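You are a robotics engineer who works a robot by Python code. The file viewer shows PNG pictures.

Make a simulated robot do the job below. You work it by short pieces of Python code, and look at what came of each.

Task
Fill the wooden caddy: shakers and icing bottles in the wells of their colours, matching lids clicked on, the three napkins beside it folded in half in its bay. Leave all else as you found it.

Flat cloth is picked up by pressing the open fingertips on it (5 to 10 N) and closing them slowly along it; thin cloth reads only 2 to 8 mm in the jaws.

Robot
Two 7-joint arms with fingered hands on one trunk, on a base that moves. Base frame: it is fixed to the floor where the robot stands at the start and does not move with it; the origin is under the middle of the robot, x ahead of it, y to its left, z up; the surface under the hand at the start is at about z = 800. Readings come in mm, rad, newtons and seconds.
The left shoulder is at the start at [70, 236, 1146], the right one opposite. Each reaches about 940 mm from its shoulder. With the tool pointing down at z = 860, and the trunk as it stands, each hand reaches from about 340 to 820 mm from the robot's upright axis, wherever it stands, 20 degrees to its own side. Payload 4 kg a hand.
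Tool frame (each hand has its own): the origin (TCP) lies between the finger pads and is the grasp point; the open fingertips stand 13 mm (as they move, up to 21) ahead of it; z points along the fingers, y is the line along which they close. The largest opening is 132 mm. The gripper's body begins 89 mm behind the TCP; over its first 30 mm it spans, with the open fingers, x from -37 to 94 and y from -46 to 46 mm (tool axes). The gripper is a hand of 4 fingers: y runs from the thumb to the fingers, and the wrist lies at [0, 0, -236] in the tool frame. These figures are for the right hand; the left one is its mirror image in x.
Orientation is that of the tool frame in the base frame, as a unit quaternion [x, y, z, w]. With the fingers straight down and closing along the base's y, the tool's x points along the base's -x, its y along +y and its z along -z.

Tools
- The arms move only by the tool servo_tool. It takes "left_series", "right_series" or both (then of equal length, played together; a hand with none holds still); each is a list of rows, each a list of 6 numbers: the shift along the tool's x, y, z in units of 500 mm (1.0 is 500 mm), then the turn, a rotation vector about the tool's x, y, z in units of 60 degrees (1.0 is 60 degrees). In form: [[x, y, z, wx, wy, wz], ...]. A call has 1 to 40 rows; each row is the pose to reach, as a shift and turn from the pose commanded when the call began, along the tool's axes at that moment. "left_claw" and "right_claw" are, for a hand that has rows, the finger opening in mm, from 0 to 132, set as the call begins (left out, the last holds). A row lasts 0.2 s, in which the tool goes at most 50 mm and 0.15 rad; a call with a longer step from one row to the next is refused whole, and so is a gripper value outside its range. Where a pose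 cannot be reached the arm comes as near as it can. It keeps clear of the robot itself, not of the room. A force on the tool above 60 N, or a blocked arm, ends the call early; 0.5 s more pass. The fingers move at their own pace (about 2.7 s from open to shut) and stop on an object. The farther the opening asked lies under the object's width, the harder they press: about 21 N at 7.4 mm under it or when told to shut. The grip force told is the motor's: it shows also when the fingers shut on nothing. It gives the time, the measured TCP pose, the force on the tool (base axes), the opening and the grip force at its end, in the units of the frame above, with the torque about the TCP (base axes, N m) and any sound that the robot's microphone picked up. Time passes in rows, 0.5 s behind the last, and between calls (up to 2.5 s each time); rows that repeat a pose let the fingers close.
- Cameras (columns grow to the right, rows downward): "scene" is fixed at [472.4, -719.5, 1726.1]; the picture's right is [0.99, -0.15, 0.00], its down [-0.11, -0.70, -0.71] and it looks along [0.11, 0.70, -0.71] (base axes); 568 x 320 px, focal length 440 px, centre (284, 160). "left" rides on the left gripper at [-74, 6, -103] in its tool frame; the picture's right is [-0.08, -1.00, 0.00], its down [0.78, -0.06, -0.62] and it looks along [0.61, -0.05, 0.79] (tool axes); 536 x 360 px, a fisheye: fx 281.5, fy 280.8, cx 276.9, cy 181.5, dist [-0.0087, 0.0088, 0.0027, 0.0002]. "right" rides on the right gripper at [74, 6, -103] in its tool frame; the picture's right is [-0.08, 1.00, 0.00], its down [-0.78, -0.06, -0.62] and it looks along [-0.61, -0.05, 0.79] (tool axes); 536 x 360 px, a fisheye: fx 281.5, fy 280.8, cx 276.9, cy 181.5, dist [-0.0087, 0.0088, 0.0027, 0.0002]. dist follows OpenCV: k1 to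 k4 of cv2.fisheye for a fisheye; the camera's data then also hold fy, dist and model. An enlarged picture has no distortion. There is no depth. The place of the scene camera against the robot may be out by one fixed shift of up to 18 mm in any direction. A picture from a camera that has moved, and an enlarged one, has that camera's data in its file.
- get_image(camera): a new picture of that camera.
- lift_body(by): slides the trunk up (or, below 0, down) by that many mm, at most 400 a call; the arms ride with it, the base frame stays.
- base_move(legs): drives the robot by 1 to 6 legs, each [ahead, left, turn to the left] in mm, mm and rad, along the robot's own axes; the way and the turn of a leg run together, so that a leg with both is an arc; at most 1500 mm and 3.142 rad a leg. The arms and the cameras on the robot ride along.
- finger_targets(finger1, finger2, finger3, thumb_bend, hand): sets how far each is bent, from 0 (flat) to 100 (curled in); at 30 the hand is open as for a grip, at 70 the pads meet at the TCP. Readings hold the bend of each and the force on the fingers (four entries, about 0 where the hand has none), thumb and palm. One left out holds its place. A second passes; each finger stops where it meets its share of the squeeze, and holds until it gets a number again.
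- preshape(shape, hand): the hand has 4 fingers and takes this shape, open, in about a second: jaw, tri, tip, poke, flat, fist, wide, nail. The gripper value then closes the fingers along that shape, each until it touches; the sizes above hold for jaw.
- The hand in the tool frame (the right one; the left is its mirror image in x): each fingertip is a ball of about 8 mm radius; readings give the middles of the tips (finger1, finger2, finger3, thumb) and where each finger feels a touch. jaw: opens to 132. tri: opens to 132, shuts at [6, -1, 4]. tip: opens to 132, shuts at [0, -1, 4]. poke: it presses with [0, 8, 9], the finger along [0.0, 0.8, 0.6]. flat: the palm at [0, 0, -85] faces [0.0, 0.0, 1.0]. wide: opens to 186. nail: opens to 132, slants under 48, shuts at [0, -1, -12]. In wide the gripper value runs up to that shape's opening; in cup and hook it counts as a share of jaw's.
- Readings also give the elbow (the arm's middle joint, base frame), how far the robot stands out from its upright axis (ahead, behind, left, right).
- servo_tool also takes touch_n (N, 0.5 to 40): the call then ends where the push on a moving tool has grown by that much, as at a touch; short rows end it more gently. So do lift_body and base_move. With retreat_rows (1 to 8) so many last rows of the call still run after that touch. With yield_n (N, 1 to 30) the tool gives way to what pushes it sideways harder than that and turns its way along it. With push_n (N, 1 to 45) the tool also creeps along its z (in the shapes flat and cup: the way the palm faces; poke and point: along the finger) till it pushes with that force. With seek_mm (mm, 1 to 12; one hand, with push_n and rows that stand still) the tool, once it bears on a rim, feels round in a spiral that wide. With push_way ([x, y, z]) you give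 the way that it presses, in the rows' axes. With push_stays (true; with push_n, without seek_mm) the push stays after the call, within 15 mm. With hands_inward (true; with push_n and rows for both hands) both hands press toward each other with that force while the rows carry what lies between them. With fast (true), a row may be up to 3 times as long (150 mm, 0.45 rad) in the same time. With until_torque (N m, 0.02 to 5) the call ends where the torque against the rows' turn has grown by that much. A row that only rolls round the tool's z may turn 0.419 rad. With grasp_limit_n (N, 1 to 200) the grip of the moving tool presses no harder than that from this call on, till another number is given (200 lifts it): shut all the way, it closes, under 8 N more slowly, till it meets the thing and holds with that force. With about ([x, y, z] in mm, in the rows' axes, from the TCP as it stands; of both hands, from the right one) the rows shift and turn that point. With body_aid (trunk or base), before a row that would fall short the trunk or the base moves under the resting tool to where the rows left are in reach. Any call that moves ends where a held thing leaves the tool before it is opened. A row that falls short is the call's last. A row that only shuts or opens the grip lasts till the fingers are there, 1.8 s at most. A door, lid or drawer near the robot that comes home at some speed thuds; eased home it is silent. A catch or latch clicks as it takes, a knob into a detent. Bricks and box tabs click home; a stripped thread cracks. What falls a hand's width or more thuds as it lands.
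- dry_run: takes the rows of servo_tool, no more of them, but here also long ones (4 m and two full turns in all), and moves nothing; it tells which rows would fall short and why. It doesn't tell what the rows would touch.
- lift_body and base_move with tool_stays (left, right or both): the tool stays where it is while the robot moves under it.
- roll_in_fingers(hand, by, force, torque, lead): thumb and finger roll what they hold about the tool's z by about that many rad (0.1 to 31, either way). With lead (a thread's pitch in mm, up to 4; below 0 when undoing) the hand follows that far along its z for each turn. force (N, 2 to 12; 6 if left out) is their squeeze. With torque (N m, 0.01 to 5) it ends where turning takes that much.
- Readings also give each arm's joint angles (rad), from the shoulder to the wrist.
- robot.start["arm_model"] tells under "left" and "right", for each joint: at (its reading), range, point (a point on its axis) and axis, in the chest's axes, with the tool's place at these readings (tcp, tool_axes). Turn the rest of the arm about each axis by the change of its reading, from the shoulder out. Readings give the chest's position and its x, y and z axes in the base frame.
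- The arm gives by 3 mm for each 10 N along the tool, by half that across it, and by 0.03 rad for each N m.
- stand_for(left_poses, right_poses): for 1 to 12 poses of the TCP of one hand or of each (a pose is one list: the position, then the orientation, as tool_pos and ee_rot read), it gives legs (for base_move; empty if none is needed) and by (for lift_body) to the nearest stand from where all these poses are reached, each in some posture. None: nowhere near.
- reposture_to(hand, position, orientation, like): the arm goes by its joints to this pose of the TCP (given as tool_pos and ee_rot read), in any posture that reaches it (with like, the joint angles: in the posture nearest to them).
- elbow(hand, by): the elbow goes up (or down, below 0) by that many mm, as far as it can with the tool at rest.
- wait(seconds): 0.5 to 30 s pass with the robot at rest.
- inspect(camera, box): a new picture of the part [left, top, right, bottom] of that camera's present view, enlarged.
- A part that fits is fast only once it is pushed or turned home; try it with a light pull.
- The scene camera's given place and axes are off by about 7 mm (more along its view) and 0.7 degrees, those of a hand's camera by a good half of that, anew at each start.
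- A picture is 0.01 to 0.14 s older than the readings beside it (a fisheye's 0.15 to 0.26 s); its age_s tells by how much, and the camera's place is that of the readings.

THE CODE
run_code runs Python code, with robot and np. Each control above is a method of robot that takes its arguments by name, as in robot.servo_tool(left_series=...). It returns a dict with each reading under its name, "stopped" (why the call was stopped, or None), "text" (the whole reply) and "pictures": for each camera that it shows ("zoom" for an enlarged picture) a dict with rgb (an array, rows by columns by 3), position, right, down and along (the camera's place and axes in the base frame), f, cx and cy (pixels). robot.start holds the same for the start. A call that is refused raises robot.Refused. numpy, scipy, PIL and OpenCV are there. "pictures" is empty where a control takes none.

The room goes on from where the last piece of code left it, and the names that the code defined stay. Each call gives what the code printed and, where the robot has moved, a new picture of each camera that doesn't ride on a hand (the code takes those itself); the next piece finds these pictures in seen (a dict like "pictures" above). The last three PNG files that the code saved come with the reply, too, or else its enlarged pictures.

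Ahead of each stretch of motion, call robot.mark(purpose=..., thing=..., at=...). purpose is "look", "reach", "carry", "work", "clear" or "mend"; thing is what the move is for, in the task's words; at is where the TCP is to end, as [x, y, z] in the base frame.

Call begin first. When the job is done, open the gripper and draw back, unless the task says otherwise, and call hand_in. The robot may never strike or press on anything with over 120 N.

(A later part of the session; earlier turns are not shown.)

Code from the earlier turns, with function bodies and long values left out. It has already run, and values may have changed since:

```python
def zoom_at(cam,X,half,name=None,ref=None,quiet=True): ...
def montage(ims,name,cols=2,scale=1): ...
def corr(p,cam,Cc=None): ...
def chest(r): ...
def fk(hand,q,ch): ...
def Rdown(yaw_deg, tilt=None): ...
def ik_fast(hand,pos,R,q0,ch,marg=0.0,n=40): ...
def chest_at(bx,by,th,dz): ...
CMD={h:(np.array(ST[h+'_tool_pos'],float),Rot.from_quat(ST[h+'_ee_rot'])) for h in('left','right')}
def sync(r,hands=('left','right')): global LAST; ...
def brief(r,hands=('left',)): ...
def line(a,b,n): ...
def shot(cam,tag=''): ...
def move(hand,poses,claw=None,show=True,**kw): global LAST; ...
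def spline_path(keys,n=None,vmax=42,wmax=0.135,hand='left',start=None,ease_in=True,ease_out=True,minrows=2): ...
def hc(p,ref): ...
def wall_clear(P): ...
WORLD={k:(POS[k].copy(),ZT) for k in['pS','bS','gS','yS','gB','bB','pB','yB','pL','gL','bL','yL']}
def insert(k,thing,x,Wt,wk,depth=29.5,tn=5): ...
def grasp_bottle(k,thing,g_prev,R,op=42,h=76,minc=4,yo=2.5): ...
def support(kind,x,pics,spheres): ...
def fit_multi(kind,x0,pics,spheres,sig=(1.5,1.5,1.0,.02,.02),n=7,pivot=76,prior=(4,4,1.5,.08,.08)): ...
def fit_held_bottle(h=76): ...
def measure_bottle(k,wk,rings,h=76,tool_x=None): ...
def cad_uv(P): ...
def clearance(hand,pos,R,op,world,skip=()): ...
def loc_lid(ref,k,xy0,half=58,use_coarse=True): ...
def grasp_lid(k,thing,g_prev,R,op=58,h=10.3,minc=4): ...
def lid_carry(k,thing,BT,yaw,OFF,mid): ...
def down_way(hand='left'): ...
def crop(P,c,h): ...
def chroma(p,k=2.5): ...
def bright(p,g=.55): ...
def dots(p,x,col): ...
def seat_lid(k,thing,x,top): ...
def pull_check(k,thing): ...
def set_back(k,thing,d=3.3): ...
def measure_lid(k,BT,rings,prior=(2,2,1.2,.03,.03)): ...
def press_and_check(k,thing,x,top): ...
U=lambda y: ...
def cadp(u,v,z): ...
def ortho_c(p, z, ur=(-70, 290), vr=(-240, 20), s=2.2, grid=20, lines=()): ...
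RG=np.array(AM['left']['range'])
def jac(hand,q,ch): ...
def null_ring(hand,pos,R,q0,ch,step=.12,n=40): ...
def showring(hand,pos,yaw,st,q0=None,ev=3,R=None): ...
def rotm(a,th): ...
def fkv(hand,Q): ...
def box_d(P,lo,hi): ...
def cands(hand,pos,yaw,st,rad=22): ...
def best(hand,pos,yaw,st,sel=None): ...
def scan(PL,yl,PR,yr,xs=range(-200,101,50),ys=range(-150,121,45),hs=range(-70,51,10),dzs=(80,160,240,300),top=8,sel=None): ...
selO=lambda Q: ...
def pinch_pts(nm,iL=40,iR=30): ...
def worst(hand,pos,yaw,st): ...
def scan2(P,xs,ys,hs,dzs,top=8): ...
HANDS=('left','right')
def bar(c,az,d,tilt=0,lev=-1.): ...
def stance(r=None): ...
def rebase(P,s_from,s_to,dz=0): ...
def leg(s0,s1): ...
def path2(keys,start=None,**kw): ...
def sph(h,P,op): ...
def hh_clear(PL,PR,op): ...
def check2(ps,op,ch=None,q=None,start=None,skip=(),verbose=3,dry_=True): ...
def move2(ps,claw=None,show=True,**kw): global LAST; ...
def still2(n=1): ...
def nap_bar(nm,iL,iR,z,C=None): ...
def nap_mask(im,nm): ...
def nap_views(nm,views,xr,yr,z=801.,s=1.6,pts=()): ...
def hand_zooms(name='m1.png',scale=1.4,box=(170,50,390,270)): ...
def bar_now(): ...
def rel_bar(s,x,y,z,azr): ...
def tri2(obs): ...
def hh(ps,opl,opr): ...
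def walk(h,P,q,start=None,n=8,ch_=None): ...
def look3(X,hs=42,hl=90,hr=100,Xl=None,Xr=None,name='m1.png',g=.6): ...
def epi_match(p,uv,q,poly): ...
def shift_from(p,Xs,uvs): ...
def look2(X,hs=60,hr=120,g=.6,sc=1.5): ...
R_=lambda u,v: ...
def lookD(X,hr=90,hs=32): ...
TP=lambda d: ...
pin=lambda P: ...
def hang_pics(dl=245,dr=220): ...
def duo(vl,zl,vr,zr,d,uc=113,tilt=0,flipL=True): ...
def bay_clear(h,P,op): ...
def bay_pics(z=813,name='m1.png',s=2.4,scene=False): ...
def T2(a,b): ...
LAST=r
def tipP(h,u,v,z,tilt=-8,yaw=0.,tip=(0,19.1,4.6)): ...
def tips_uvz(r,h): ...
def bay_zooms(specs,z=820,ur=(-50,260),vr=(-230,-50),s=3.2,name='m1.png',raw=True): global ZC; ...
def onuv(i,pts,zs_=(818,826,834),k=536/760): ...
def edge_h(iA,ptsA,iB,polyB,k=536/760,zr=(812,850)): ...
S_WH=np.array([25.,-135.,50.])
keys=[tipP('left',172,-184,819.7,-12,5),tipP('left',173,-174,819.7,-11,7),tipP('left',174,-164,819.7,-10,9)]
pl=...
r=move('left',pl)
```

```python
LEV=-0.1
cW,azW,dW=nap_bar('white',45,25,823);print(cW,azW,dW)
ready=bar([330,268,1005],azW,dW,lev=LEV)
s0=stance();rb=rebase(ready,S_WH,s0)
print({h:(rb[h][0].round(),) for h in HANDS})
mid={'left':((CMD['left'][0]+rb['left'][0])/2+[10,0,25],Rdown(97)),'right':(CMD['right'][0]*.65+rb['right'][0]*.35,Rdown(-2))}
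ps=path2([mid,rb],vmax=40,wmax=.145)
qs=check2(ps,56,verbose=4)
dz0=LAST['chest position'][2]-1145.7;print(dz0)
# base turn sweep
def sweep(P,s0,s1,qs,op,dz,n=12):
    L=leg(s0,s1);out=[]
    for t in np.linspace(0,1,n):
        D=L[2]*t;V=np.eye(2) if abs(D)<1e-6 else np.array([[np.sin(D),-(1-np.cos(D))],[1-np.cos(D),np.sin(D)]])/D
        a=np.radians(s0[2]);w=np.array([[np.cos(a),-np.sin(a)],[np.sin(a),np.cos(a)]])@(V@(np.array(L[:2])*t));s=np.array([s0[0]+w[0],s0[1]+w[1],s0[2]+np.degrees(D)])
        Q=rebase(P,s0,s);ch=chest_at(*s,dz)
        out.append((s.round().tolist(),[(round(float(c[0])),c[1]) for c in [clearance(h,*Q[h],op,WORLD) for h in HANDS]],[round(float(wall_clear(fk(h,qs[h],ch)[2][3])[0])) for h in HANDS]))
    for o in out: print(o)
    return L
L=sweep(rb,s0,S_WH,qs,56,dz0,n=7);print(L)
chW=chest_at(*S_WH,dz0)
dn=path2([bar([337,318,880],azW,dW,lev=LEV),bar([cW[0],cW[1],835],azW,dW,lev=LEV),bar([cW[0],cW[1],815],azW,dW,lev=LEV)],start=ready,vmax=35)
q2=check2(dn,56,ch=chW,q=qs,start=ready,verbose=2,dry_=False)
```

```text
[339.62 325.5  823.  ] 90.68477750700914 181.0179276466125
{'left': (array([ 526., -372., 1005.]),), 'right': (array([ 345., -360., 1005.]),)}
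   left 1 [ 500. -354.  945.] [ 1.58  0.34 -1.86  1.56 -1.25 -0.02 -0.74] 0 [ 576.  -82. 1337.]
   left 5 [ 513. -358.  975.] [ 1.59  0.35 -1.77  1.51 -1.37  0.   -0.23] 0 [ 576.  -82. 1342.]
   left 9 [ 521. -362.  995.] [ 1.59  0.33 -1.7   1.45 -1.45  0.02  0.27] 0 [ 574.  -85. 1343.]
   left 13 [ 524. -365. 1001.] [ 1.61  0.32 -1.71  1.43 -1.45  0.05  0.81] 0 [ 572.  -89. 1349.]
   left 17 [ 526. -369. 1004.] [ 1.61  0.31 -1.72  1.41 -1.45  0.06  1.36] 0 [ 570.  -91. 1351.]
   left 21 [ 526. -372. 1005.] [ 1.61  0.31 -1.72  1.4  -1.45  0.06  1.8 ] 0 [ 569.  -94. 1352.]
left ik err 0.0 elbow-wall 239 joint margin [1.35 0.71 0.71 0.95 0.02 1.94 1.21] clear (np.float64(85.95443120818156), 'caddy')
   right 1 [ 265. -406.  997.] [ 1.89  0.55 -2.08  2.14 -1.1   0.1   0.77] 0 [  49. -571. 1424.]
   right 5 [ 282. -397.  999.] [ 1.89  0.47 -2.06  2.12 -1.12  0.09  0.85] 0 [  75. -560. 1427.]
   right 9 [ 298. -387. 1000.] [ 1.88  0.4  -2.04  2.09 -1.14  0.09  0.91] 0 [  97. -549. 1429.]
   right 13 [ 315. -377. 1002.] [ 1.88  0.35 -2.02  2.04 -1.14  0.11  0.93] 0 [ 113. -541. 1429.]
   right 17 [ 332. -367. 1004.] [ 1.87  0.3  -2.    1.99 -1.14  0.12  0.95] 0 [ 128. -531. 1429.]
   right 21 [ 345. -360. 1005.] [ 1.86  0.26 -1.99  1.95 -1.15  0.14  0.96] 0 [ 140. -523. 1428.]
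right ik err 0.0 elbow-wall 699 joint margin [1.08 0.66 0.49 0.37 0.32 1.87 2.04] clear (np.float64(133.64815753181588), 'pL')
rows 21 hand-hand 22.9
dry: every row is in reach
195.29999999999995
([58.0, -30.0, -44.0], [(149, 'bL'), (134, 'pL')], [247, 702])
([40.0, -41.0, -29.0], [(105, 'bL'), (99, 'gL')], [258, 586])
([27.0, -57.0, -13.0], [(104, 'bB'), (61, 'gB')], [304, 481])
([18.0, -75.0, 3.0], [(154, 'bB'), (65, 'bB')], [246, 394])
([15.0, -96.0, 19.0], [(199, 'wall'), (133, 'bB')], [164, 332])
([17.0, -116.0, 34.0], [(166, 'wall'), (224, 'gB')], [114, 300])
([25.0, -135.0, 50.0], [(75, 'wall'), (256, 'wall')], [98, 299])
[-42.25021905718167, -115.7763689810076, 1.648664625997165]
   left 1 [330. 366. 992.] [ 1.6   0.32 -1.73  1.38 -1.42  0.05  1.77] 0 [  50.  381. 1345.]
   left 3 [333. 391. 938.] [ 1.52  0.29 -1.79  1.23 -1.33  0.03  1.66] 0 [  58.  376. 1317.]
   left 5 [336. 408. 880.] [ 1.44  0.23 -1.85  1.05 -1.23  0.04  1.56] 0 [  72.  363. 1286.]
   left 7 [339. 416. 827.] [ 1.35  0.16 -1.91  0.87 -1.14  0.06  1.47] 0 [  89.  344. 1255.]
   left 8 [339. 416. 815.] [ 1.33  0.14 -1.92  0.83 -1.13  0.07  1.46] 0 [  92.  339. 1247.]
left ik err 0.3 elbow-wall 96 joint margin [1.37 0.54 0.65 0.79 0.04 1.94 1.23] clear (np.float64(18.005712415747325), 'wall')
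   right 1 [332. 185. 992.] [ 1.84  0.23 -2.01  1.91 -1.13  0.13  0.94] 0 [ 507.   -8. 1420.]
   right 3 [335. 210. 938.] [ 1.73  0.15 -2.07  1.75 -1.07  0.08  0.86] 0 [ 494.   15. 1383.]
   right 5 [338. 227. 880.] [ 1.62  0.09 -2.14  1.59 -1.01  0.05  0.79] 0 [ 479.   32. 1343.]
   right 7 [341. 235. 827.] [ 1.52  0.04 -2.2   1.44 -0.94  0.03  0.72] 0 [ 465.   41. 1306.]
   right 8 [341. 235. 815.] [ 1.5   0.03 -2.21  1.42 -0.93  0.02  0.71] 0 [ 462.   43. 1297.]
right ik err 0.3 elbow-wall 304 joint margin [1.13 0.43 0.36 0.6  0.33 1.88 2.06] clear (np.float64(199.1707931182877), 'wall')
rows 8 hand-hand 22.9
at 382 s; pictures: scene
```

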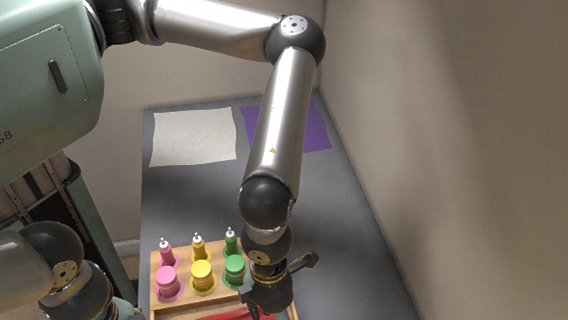

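```python
def trace(h,poses,q,start,ch):
    prev=start;E=0;W=999;JM=9
    for P in poses:
        for pp,RR in line(prev,P,3):
            q,e=ik_fast(h,pp,RR,q,ch,n=15,marg=.02);E=max(E,e);W=min(W,float(wall_clear(fk(h,q,ch)[2][3])[0]));JM=min(JM,np.minimum(q-RG[:,0],RG[:,1]-q).min())
        prev=P
    return q,E,W,JM
s0=stance();ch0=chest(LAST)
for S in [(25,-135,50),(25,-145,50),(10,-145,50),(10,-145,45),(25,-145,45),(40,-135,50),(40,-135,45),(25,-145,40),(0,-150,45),(25,-145,56),(40,-135,56)]:
    S=np.array(S,float);ready=bar([335,262,990],azW,dW,lev=LEV);rb=rebase(ready,S,s0)
    mid={'left':((CMD['left'][0]+rb['left'][0])/2+[10,0,15],Rdown(97)),'right':(CMD['right'][0]*.65+rb['right'][0]*.35,Rdown(-2))}
    o=[]
    for h in HANDS:
        q,E,W,JM=trace(h,[mid[h],rb[h]],np.array(LAST[h+'_joint angles']),CMD[h],ch0)
        q,E2,W2,JM2=trace(h,[bar([337,318,880],azW,dW)[h],bar([cW[0],cW[1],815],azW,dW)[h]],q,ready[h],chest_at(*S,dz0))
        o.append((round(max(E,E2),1),round(W2),round(min(JM,JM2),2),q.round(2).tolist()))
    print(S,round(np.hypot(S[0]-230,S[1]+425)),o)
```

```text
[  25. -135.   50.] 355 [(np.float64(0.2), 100, np.float64(0.02), [1.32, 0.16, -1.88, 0.85, -1.13, 0.03, 1.44]), (np.float64(0.0), 303, np.float64(0.33), [1.49, 0.04, -2.2, 1.41, -0.92, 0.03, 0.7])]
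[  25. -145.   50.] 347 [(np.float64(0.2), 109, np.float64(0.02), [1.31, 0.15, -1.88, 0.8, -1.13, 0.05, 1.41]), (np.float64(0.0), 308, np.float64(0.33), [1.49, 0.01, -2.2, 1.37, -0.92, 0.05, 0.68])]
[  10. -145.   50.] 356 [(np.float64(0.2), 118, np.float64(0.02), [1.31, 0.08, -1.9, 0.68, -1.13, 0.1, 1.38]), (np.float64(0.0), 317, np.float64(0.34), [1.49, 0.04, -2.2, 1.35, -0.92, 0.06, 0.65])]
[  10. -145.   45.] 356 [(np.float64(0.1), 97, np.float64(0.02), [1.32, 0.26, -1.86, 0.88, -1.12, 0.03, 1.46]), (np.float64(0.0), 333, np.float64(0.32), [1.48, -0.09, -2.21, 1.25, -0.93, 0.11, 0.6])]
[  25. -145.   45.] 347 [(np.float64(0.1), 90, np.float64(0.02), [1.32, 0.32, -1.85, 0.97, -1.12, 0.0, 1.48]), (np.float64(0.0), 323, np.float64(0.3), [1.48, -0.11, -2.21, 1.27, -0.93, 0.1, 0.63])]
[  40. -135.   50.] 347 [(np.float64(0.2), 92, np.float64(0.02), [1.32, 0.22, -1.87, 0.94, -1.13, 0.0, 1.47]), (np.float64(0.0), 294, np.float64(0.33), [1.49, 0.01, -2.2, 1.42, -0.93, 0.02, 0.73])]
[  40. -135.   45.] 347 [(np.float64(0.1), 74, np.float64(0.02), [1.32, 0.38, -1.85, 1.09, -1.12, -0.04, 1.53]), (np.float64(0.0), 309, np.float64(0.3), [1.48, -0.1, -2.2, 1.33, -0.93, 0.07, 0.68])]
[  25. -145.   40.] 347 [(np.float64(0.1), 73, np.float64(0.02), [1.31, 0.48, -1.84, 1.11, -1.11, -0.04, 1.54]), (np.float64(0.0), 341, np.float64(0.17), [1.47, -0.23, -2.23, 1.16, -0.93, 0.16, 0.58])]
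[   0. -150.   45.] 359 [(np.float64(0.1), 107, np.float64(0.02), [1.31, 0.21, -1.87, 0.78, -1.12, 0.06, 1.42]), (np.float64(0.0), 342, np.float64(0.31), [1.48, -0.09, -2.22, 1.21, -0.93, 0.14, 0.58])]
[  25. -145.   56.] 347 [(np.float64(0.2), 137, np.float64(0.02), [1.29, -0.11, -1.96, 0.48, -1.14, 0.18, 1.28]), (np.float64(0.3), 291, np.float64(0.33), [1.5, 0.16, -2.2, 1.48, -0.92, -0.0, 0.74])]
[  40. -135.   56.] 347 [(np.float64(0.1), 118, np.float64(0.02), [1.31, 0.01, -1.91, 0.72, -1.13, 0.08, 1.37]), (np.float64(0.3), 278, np.float64(0.33), [1.5, 0.15, -2.2, 1.53, -0.92, -0.03, 0.78])]
at 382 s; pictures: none, as the robot has not moved
```

```python
S_WH=np.array([22.,-138.,52.5]);ready=bar([335,262,992],azW,dW,lev=LEV);rb=rebase(ready,S_WH,s0)
mid={'left':((CMD['left'][0]+rb['left'][0])/2+[10,0,15],Rdown(96)),'right':(CMD['right'][0]*.65+rb['right'][0]*.35,Rdown(-3))}
ps=path2([mid,rb],vmax=40,wmax=.145)
qs=check2(ps,56,verbose=0);L=sweep(rb,s0,S_WH,qs,56,dz0,n=7)
robot.mark(purpose='reach',thing='white napkin',at=[float(x) for x in cW])
r=move2(ps,claw=56,grasp_limit_n=11)
print(r['left_shape'],r['left_bend'],r['left_elbow'],r['right_elbow'])
```

```text
left ik err 0.1 elbow-wall 239 joint margin [1.38 0.61 0.71 0.95 0.02 1.97 1.26] clear (np.float64(85.3503559427276), 'caddy')
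right ik err 0.0 elbow-wall 718 joint margin [1.08 0.73 0.49 0.37 0.33 1.91 2.04] clear (np.float64(136.40350538831737), 'pL')
rows 20 hand-hand 22.9
dry: every row is in reach
([58.0, -30.0, -44.0], [(137, 'caddy'), (136, 'pL')], [268, 721])
([39.0, -41.0, -28.0], [(94, 'bL'), (93, 'yL')], [272, 599])
([25.0, -57.0, -12.0], [(88, 'bB'), (54, 'gB')], [312, 486])
([16.0, -76.0, 4.0], [(134, 'bB'), (52, 'bB')], [271, 393])
([12.0, -97.0, 20.0], [(194, 'wall'), (113, 'bB')], [187, 326])
([14.0, -118.0, 36.0], [(177, 'wall'), (210, 'gB')], [134, 291])
([22.0, -138.0, 53.0], [(81, 'wall'), (262, 'wall')], [116, 291])
t=386.7 stop=None
 left pos=[ 506.9 -399.3  991.6] yaw=174.0 zax=[-0.004, 0.0, -1.0] F=[-3.  -1.7  1.6] M=[ 0.25 -0.5  -0.02] op=56.8 grip=0.1 q=[ 1.76  0.18 -2.    1.39 -1.22  0.25  1.88]
 right pos=[ 326.  -379.6  992.3] yaw=-6.4 zax=[0.0, 0.004, -1.0] F=[-0.5  0.2  0.2] M=[-0.04 -0.05  0.02] op=54.8 grip=0.0 q=[ 1.85  0.33 -2.02  2.   -1.14  0.09  0.98]
  left joints allow a turn about the tool's z of: [5.236, -1.222]
  right joints allow a turn about the tool's z of: [2.094, -4.189]
  stops so far: 1, the hardest at 60 N
jaw [53.0, 53.0, 53.0, 53.0] [541.9, -124.9, 1391.9] [118.9, -539.1, 1420.9]
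at 387 s; pictures: scene
```

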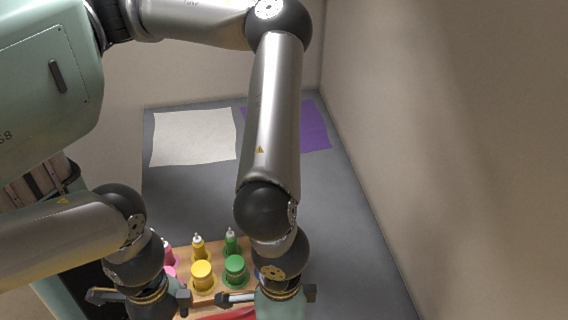

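```python
qn={h:np.array(LAST[h+'_joint angles']) for h in HANDS};s0=stance()
L=sweep(CMD,s0,S_WH,qn,56,LAST['chest position'][2]-1145.7,n=5)
r=robot.base_move(legs=[L]);sync(r);brief(r,HANDS);print(stance(),r['left_elbow'],wall_clear(np.array(r['left_elbow'])))
V=shot('left');W=shot('right');S=shot('scene')
sz=corr(zoom_at('scene',np.array([340,335,801.]),50,None,S),'scene')
ims=nap_views('white',[hc(V,V),hc(W,W),sz],(170,510),(170,500),s=1.7)
montage(ims,'m1.png',cols=3)
```

```text
([58.0, -30.0, -44.0], [(137, 'caddy'), (136, 'pL')], [276, 724])
([32.0, -49.0, -20.0], [(85, 'bB'), (83, 'gL')], [294, 542])
([15.0, -76.0, 4.0], [(134, 'bB'), (52, 'bB')], [278, 394])
([12.0, -108.0, 28.0], [(229, 'wall'), (163, 'gB')], [164, 305])
([22.0, -138.0, 53.0], [(81, 'wall'), (262, 'wall')], [123, 290])
t=391.3 stop=None
 left pos=[329.9 356.6 991.5] yaw=-88.4 zax=[0.0, -0.006, -1.0] F=[ 1.8 -2.6  1.7] M=[ 0.46  0.28 -0.02] op=56.8 grip=0.1 q=[ 1.76  0.18 -1.99  1.38 -1.22  0.25  1.87]
 right pos=[334.6 175.3 992.2] yaw=91.3 zax=[-0.003, -0.0, -1.0] F=[ 0.1 -0.3  0.4] M=[ 0.02 -0.01  0.02] op=54.8 grip=0.0 q=[ 1.85  0.33 -2.02  2.   -1.14  0.09  0.98]
  stops so far: 1, the hardest at 60 N
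[  24.7  -134.4    53.57] [53.1, 355.1, 1392.1] [121.97]
at 391 s; pictures: scene, m1.png
```

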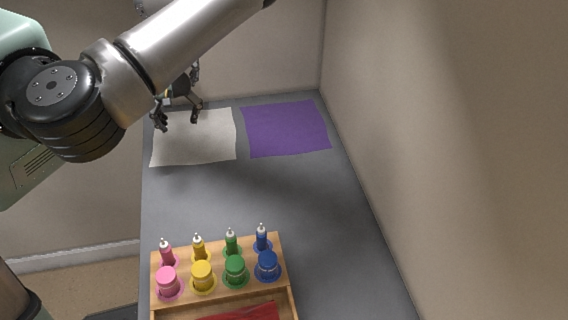

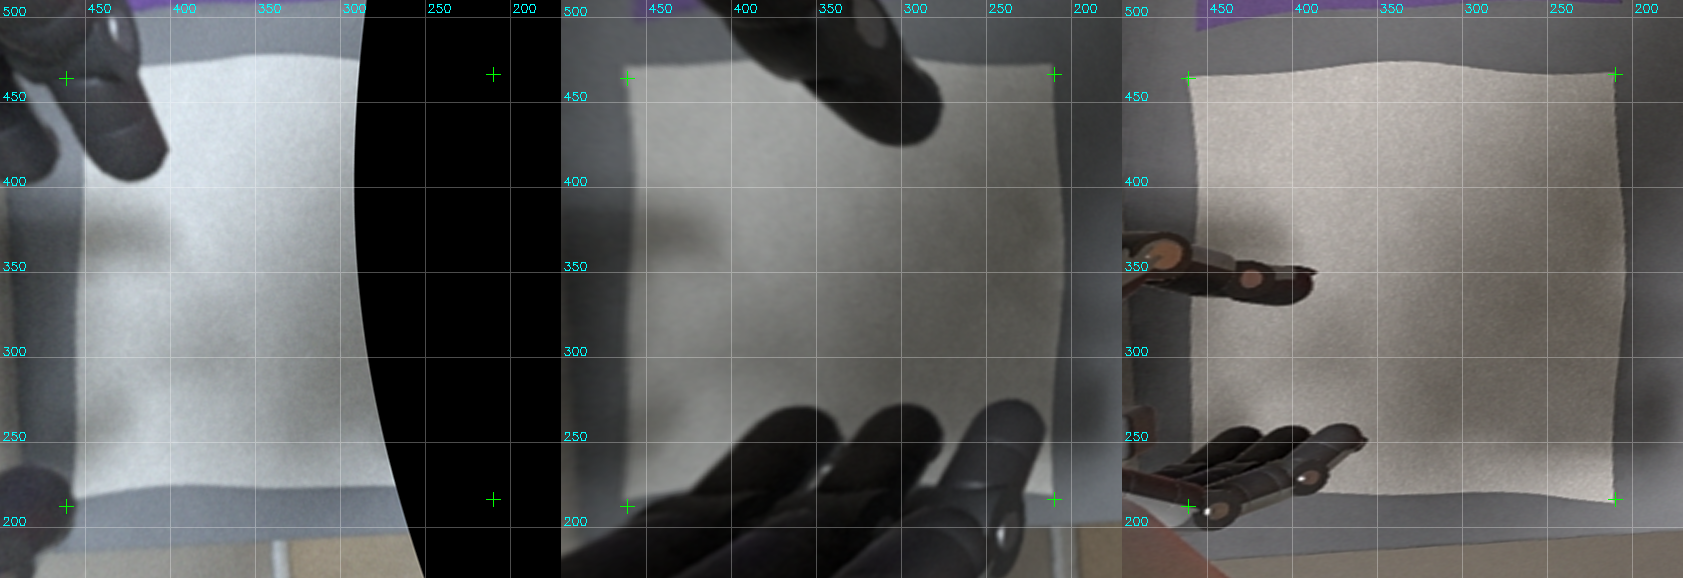

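```python
def bar2(pl,pr,z,tilt=0,lev=None):
    pl=np.array(pl,float);pr=np.array(pr,float);e=pl-pr
    return bar([*((pl+pr)/2),z],np.degrees(np.arctan2(e[1],e[0])),np.linalg.norm(e),tilt,LEV if lev is None else lev)
dn=path2([bar2((345,402),(344,219),885),bar2((348,410),(346,227),826)],vmax=35)
check2(dn,56,verbose=0)
r=move2(dn);print(r['left_elbow'],wall_clear(np.array(r['left_elbow'])),r['left_fingertips'],r['right_fingertips'])
V=shot('left');W=shot('right');S=shot('scene')
ims=nap_views('white',[hc(V,V),hc(W,W)],(170,510),(170,510),s=2.2,pts=[(348,410),(346,227)])
montage(ims,'m1.png',cols=2)
montage([bright(V,.8)['rgb'],bright(W,.8)['rgb']],'m2.png',scale=1.4)
```

```text
left ik err 0.1 elbow-wall 126 joint margin [1.24 0.36 0.34 0.72 0.27 1.67 1.17] clear (np.float64(24.66085135632312), 'wall')
right ik err 0.3 elbow-wall 293 joint margin [1.15 0.55 0.38 0.57 0.34 1.92 2.06] clear (np.float64(207.56930039288852), 'wall')
rows 7 hand-hand 24.2
dry: every row is in reach
t=393.8 stop=None
 left pos=[347.8 410.3 826.6] yaw=-90.5 zax=[0.001, -0.001, -1.0] F=[ 2.  -2.8  1.5] M=[ 0.48  0.32 -0.02] op=56.8 grip=0.0 q=[ 1.42 -0.02 -2.19  0.79 -1.01  0.3   1.57]
 right pos=[345.2 226.5 826.2] yaw=89.3 zax=[-0.004, -0.001, -1.0] F=[-0.1 -0.7  0.3] M=[ 0.09 -0.03  0.02] op=54.8 grip=0.0 q=[ 1.52  0.15 -2.18  1.54 -0.95 -0.03  0.77]
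  left joints allow a turn about the tool's z of: [4.887, -4.363]
  right joints allow a turn about the tool's z of: [2.443, -4.014]
  stops so far: 1, the hardest at 60 N
[106.0, 312.0, 1273.0] [168.4] [[-22.9, 36.0, 4.4], [0.1, 36.1, 4.6], [22.9, 36.1, 4.8], [-0.7, -38.1, 3.5]] [[22.9, 35.6, 4.7], [-0.3, 36.2, 5.3], [-22.9, 36.4, 5.2], [0.1, -37.1, 4.2]]
at 394 s; pictures: scene, m1.png, m2.png
```

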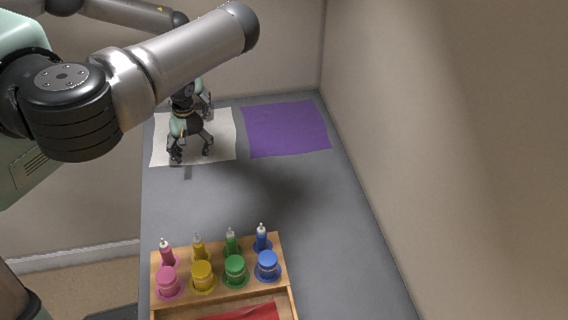

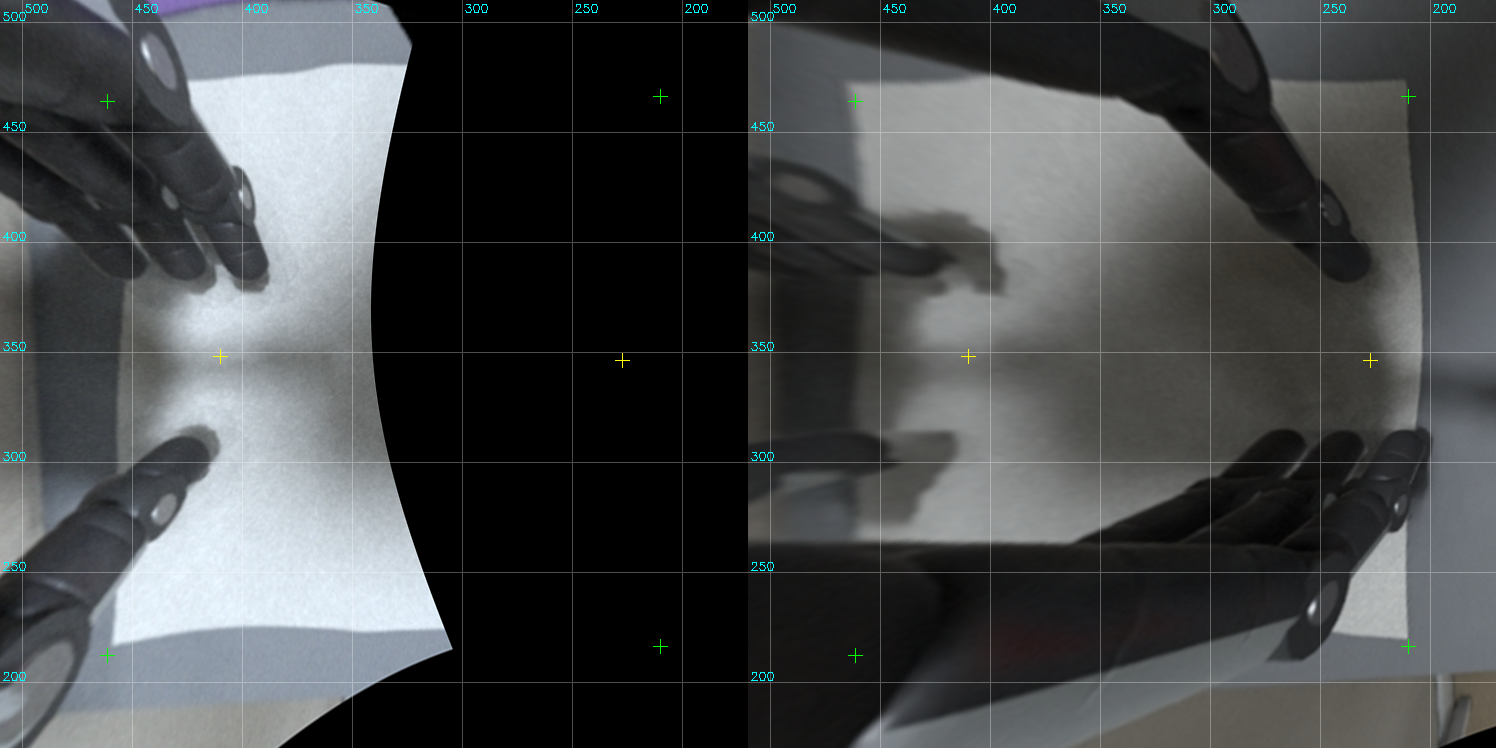

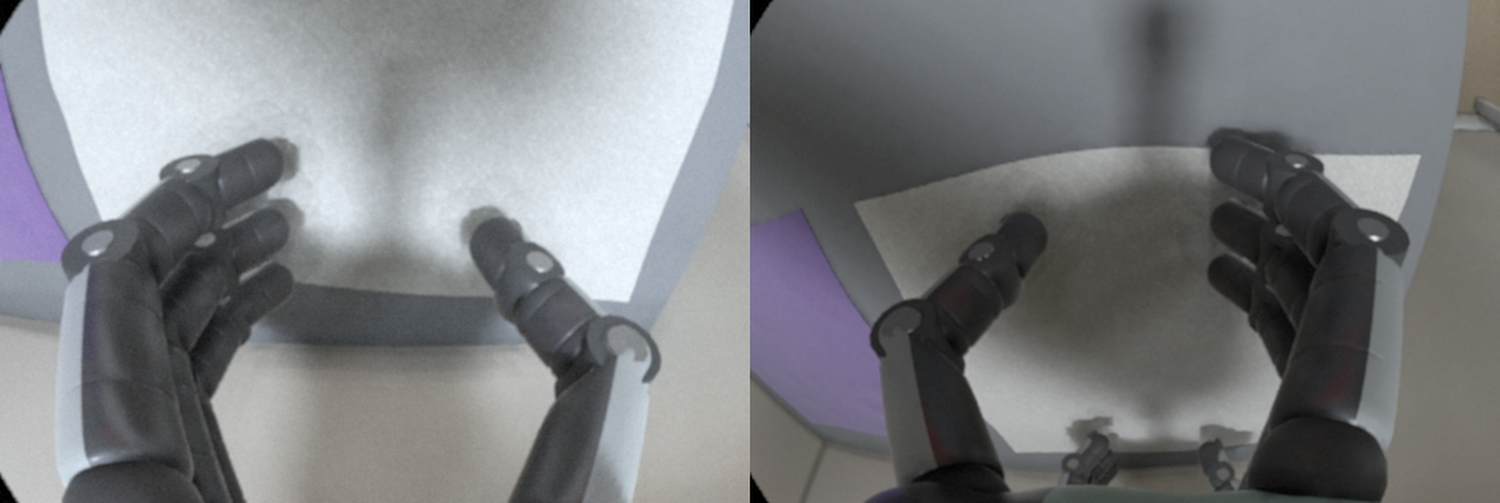

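```python
P0=bar2((349.5,415),(347,232.5),819.5)
ps=path2([P0],vmax=8);r=move2(ps,show=False)
robot.mark(purpose='reach',thing='white napkin',at=[348,324,814])
r=move2(still2(5),push_n=5)
print(r['left_fingertips'],r['right_fingertips'],r['left_bend'],r['right_bend']);print(r.get('left_mean force'),r.get('right_mean force'))
hand_zooms(box=(130,50,430,300))
```

```text
t=395.9 stop=None
 left pos=[348.9 415.6 817.3] yaw=-90.6 zax=[0.001, -0.001, -1.0] F=[ 1.9 -2.9  2.2] M=[ 0.5   0.27 -0.03] op=56.8 grip=0.0 q=[ 1.4  -0.05 -2.21  0.71 -1.    0.33  1.54]
 right pos=[346.6 232.9 813.8] yaw=89.3 zax=[-0.004, -0.001, -1.0] F=[-0.6 -1.3  5.6] M=[ 0.03 -0.11  0.01] op=55.1 grip=0.0 q=[ 1.49  0.13 -2.19  1.48 -0.94 -0.02  0.74]
  left_mean force: [1.91, -2.94, 1.91]
  right_mean force: [-0.08, -0.44, 1.29]
  left joints allow a turn about the tool's z of: [4.712, -2.094]
  right joints allow a turn about the tool's z of: [2.618, -3.84]
  stops so far: 1, the hardest at 60 N
[[-22.9, 36.0, 4.4], [0.1, 36.1, 4.6], [22.9, 36.1, 4.8], [-0.7, -38.1, 3.5]] [[22.9, 35.6, 4.7], [-0.3, 36.2, 5.3], [-22.9, 36.4, 5.2], [0.1, -37.1, 4.2]] [53.0, 53.0, 53.0, 53.0] [53.0, 53.0, 53.0, 53.0]
[1.91, -2.94, 1.91] [-0.08, -0.44, 1.29]
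at 396 s; pictures: scene, m1.png
```

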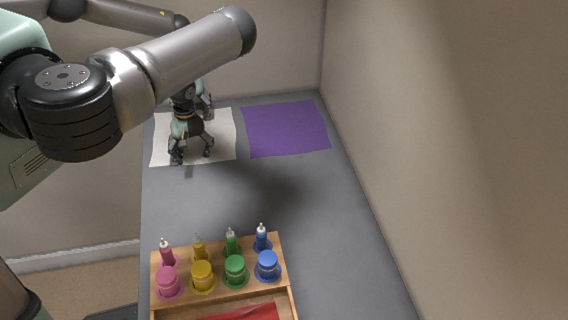

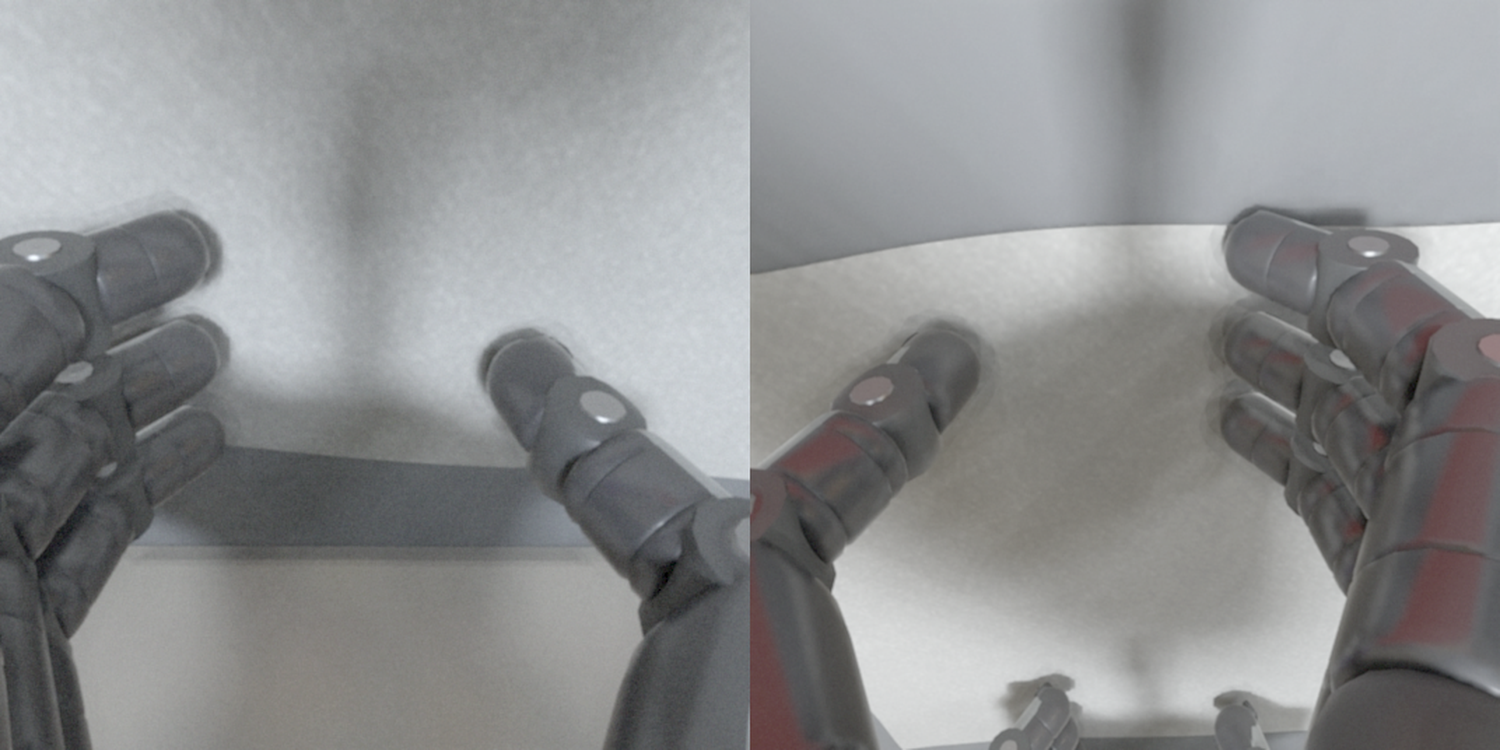

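```python
pL=P0['left'][0].copy()
r=move('left',[(np.array([pL[0],pL[1],z]),P0['left'][1]) for z in (815,813.6,813.6)])
print(r['left_fingertips'],r['left_bend'],r['right_ft_force'],r['right_tool_pos'])
```

```text
t=396.6 stop=None
 left pos=[349.7 414.8 813.9] yaw=-91.0 zax=[0.004, -0.001, -1.0] F=[ 2.1 -2.2  3.4] M=[0.5  0.27 0.  ] op=56.8 grip=0.0 q=[ 1.39 -0.06 -2.22  0.69 -0.99  0.34  1.53]
  left joints allow a turn about the tool's z of: [4.712, -2.094]
  stops so far: 1, the hardest at 60 N
[[-22.9, 36.0, 4.4], [0.1, 36.1, 4.6], [22.9, 36.1, 4.8], [-0.7, -38.1, 3.5]] [53.0, 53.0, 53.0, 53.0] [-0.1, -1.2, 5.6] [346.7, 232.9, 813.8]
at 397 s; pictures: scene
```

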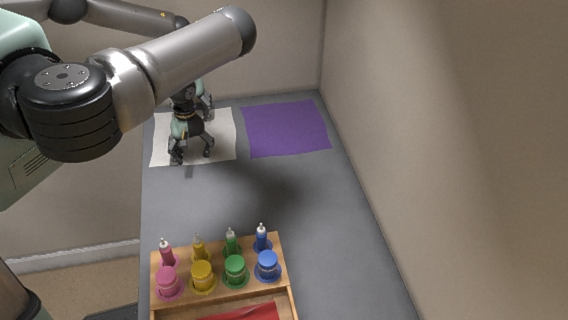

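```python
r=move('left',[(np.array([pL[0],pL[1],812.2]),P0['left'][1])]*2)
robot.mark(purpose='work',thing='pinch up the white napkin along its middle',at=[348,324,814])
r=move2(still2(16),claw=0,push_n=7,grasp_limit_n=11)
print(r['left_fingertips'],r['right_fingertips'],r['left_bend'],r['right_bend'],r['left_finger forces'],r['right_finger forces'])
hand_zooms(box=(150,50,400,300))
```

```text
t=397.2 stop=None
 left pos=[350.  414.8 813.7] yaw=-91.0 zax=[0.006, -0.003, -1.0] F=[ 0.8 -2.6  7.4] M=[ 0.49  0.21 -0.02] op=56.4 grip=0.1 q=[ 1.39 -0.06 -2.22  0.69 -0.99  0.34  1.53]
  left joints allow a turn about the tool's z of: [4.712, -2.094]
  stops so far: 1, the hardest at 60 N
t=400.9 stop=None
 left pos=[349.6 415.  812.8] yaw=-91.1 zax=[0.004, -0.001, -1.0] F=[ 3.3 -3.1  4.8] M=[ 0.52  0.27 -0.01] op=11.6 grip=10.8 q=[ 1.38 -0.07 -2.22  0.68 -0.99  0.34  1.53]
 right pos=[344.4 233.5 812.6] yaw=89.5 zax=[-0.008, 0.003, -1.0] F=[-2.5 -0.6  4.7] M=[0.14 0.09 0.08] op=18.8 grip=11.1 q=[ 1.49  0.13 -2.19  1.48 -0.93 -0.03  0.74]
  left_mean force: [3.27, -2.71, 6.62]
  right_mean force: [-0.9, -0.85, 6.37]
  left joints allow a turn about the tool's z of: [4.712, -2.094]
  right joints allow a turn about the tool's z of: [2.618, -3.84]
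  stops so far: 1, the hardest at 60 N
[[-22.7, 0.2, 3.5], [0.6, 1.8, 4.5], [23.2, 9.7, 3.4], [-0.3, -14.2, 1.3]] [[22.7, 8.4, 3.0], [0.1, 0.3, 3.0], [-22.9, 21.7, 4.6], [0.1, -18.6, 0.9]] [74.0, 73.0, 69.0, 64.0] [71.0, 74.0, 62.0, 62.0] [0.0, 0.1, 0.1, 0.0, 0.0, 0.0] [0.0, 0.0, 0.1, 0.0, 0.0, 0.0]
at 401 s; pictures: scene, m1.png
```

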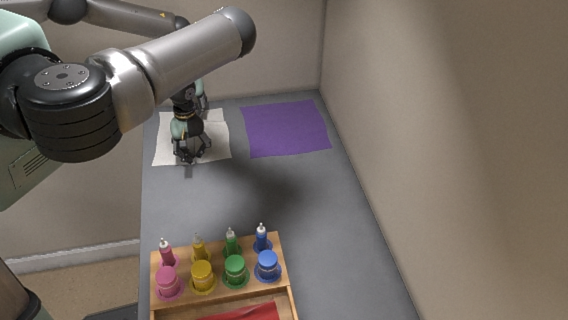

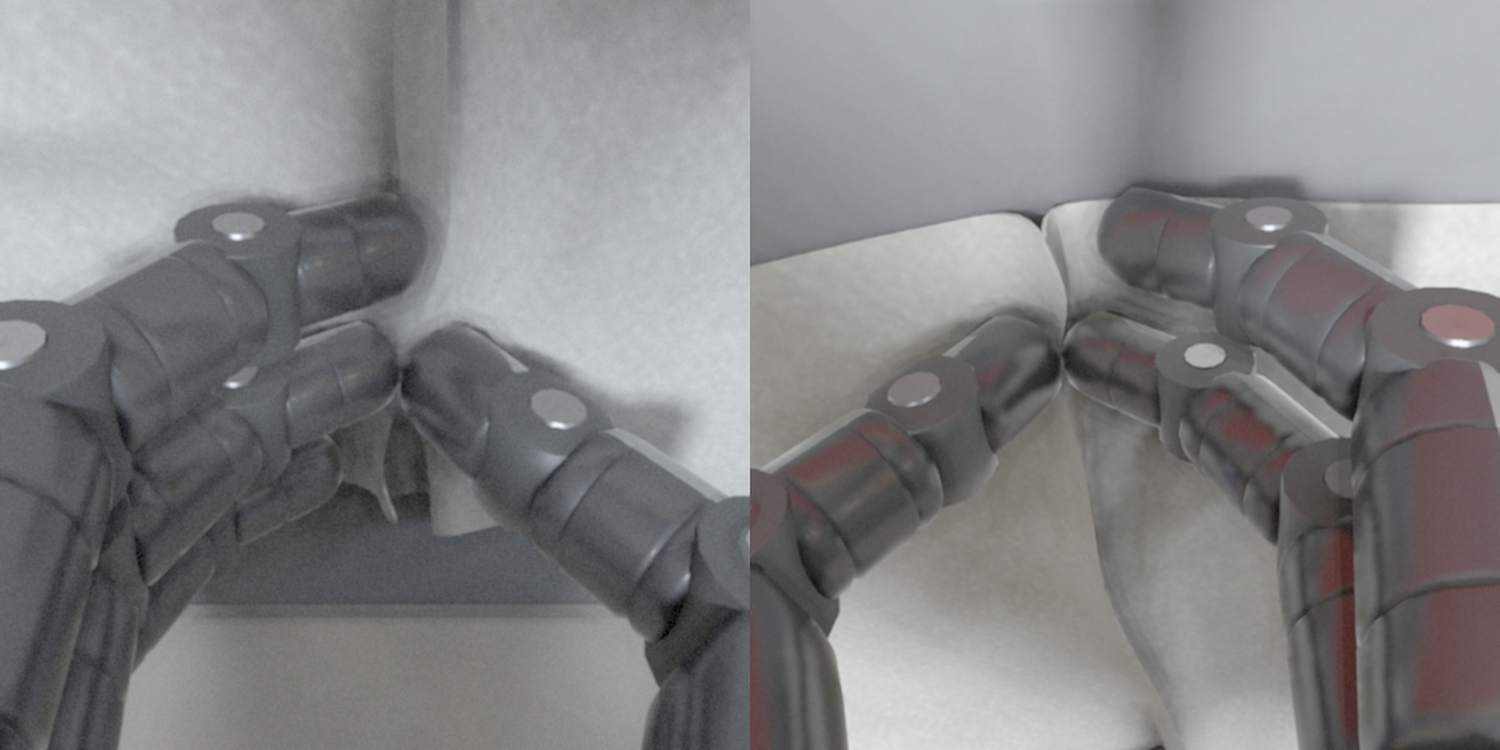

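```python
V=shot('left');W=shot('right');S=shot('scene')
sz=corr(zoom_at('scene',np.array([340,335,801.]),50,None,S),'scene')
ims=nap_views('white',[hc(V,V),hc(W,W),sz],(170,510),(170,510),s=1.7)
montage(ims,'m2.png',cols=3)
a=robot.inspect(camera='left',box=[235,120,335,240])['pictures']['zoom'];b=robot.inspect(camera='right',box=[205,105,305,225])['pictures']['zoom']
montage([bright(a,.7)['rgb'],bright(b,.6)['rgb']],'m1.png',scale=1.6)
```

```text
at 401 s; pictures: m2.png, m1.png
```

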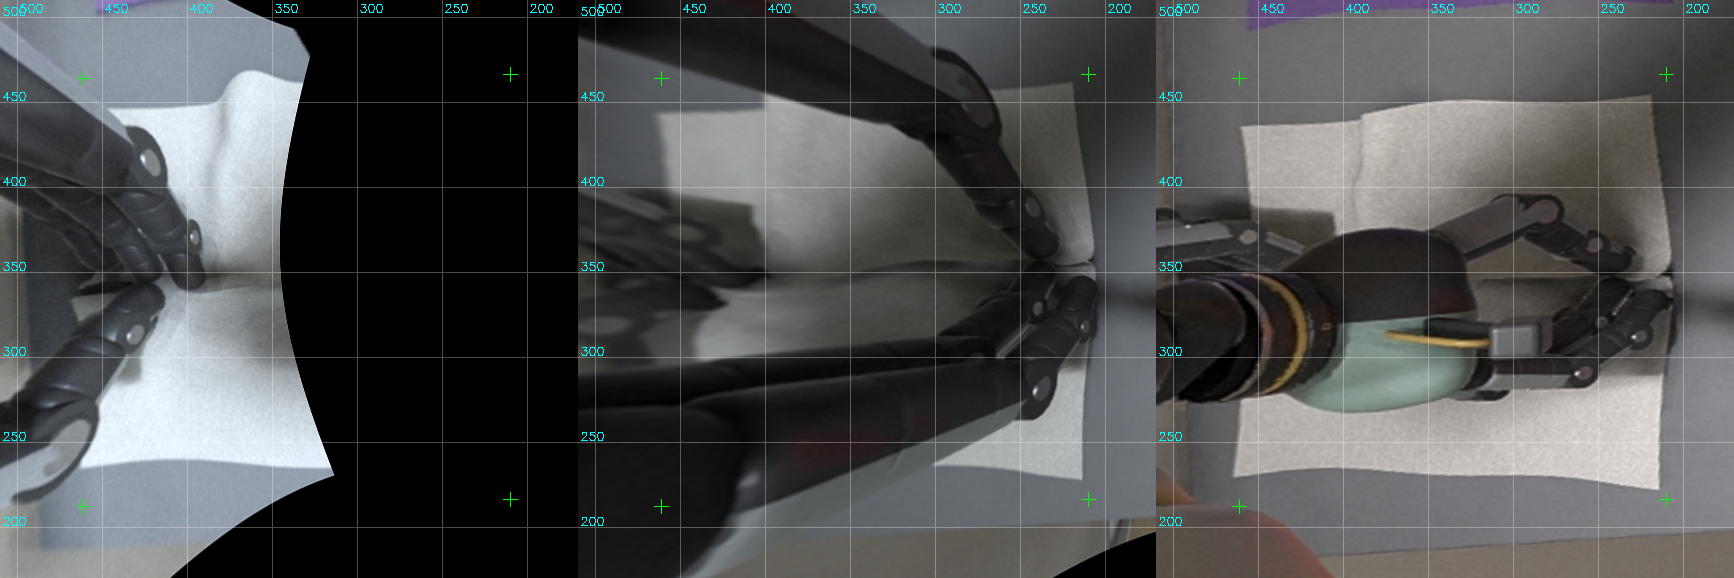

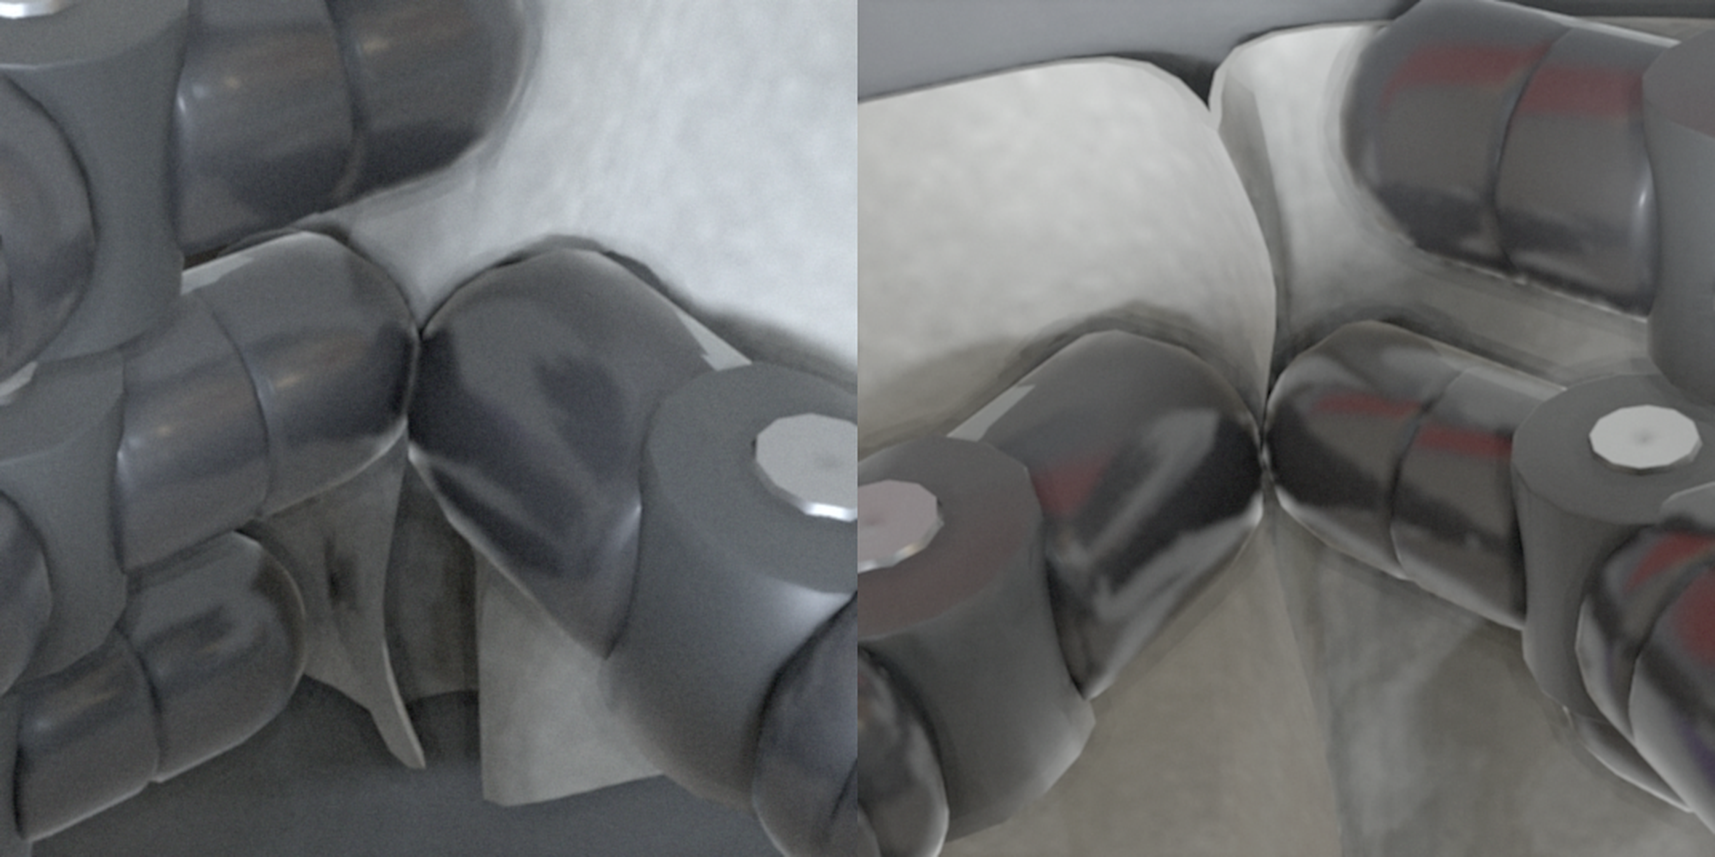

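```python
pl0,pr0=CMD['left'][0].copy(),CMD['right'][0].copy()
up={'left':(pl0+[0,-3,25],CMD['left'][1]),'right':(pr0+[0,3,25],CMD['right'][1])}
ps=path2([up],vmax=6)
robot.mark(purpose='carry',thing='white napkin',at=[348,324,900])
r=move2(ps)
print(r['left_fingertips'],r['right_fingertips'],r['left_finger forces'],r['right_finger forces'])
hand_zooms(box=(150,50,400,300))
```

```text
t=402.6 stop=stopped in row 4 (left hand): the held thing left the tool; the commanded pose is now the measured one
 left pos=[350.2 414.  822.4] yaw=-91.1 zax=[0.001, -0.004, -1.0] F=[ 1.9 -2.6  2. ] M=[ 0.44  0.28 -0.02] op=0.0 grip=0.0 q=[ 1.41 -0.04 -2.19  0.73 -1.01  0.32  1.54]
 right pos=[346.2 234.3 822.2] yaw=89.4 zax=[-0.004, -0.001, -1.0] F=[ 0.1 -0.6  0.4] M=[0.07 0.02 0.01] op=10.9 grip=11.4 q=[ 1.51  0.14 -2.17  1.5  -0.95 -0.02  0.75]
  left joints allow a turn about the tool's z of: [4.887, -2.094]
  right joints allow a turn about the tool's z of: [2.618, -4.014]
  stops so far: 1, the hardest at 60 N
  stopped in row 4 (left hand): the held thing left the tool; the commanded pose is now the measured one
[[-23.1, 0.9, 4.8], [0.4, 2.5, 5.5], [23.4, 4.3, 4.9], [0.3, -13.8, 2.8]] [[23.0, 2.3, 2.7], [-0.5, -0.5, 5.0], [-23.5, 13.1, 3.2], [0.7, -16.8, 1.7]] [0.0, 0.0, 0.0, 0.0, 0.0, 0.1] [0.0, 0.1, 0.0, 0.0, 0.0, 0.0]
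at 403 s; pictures: scene, m1.png
```

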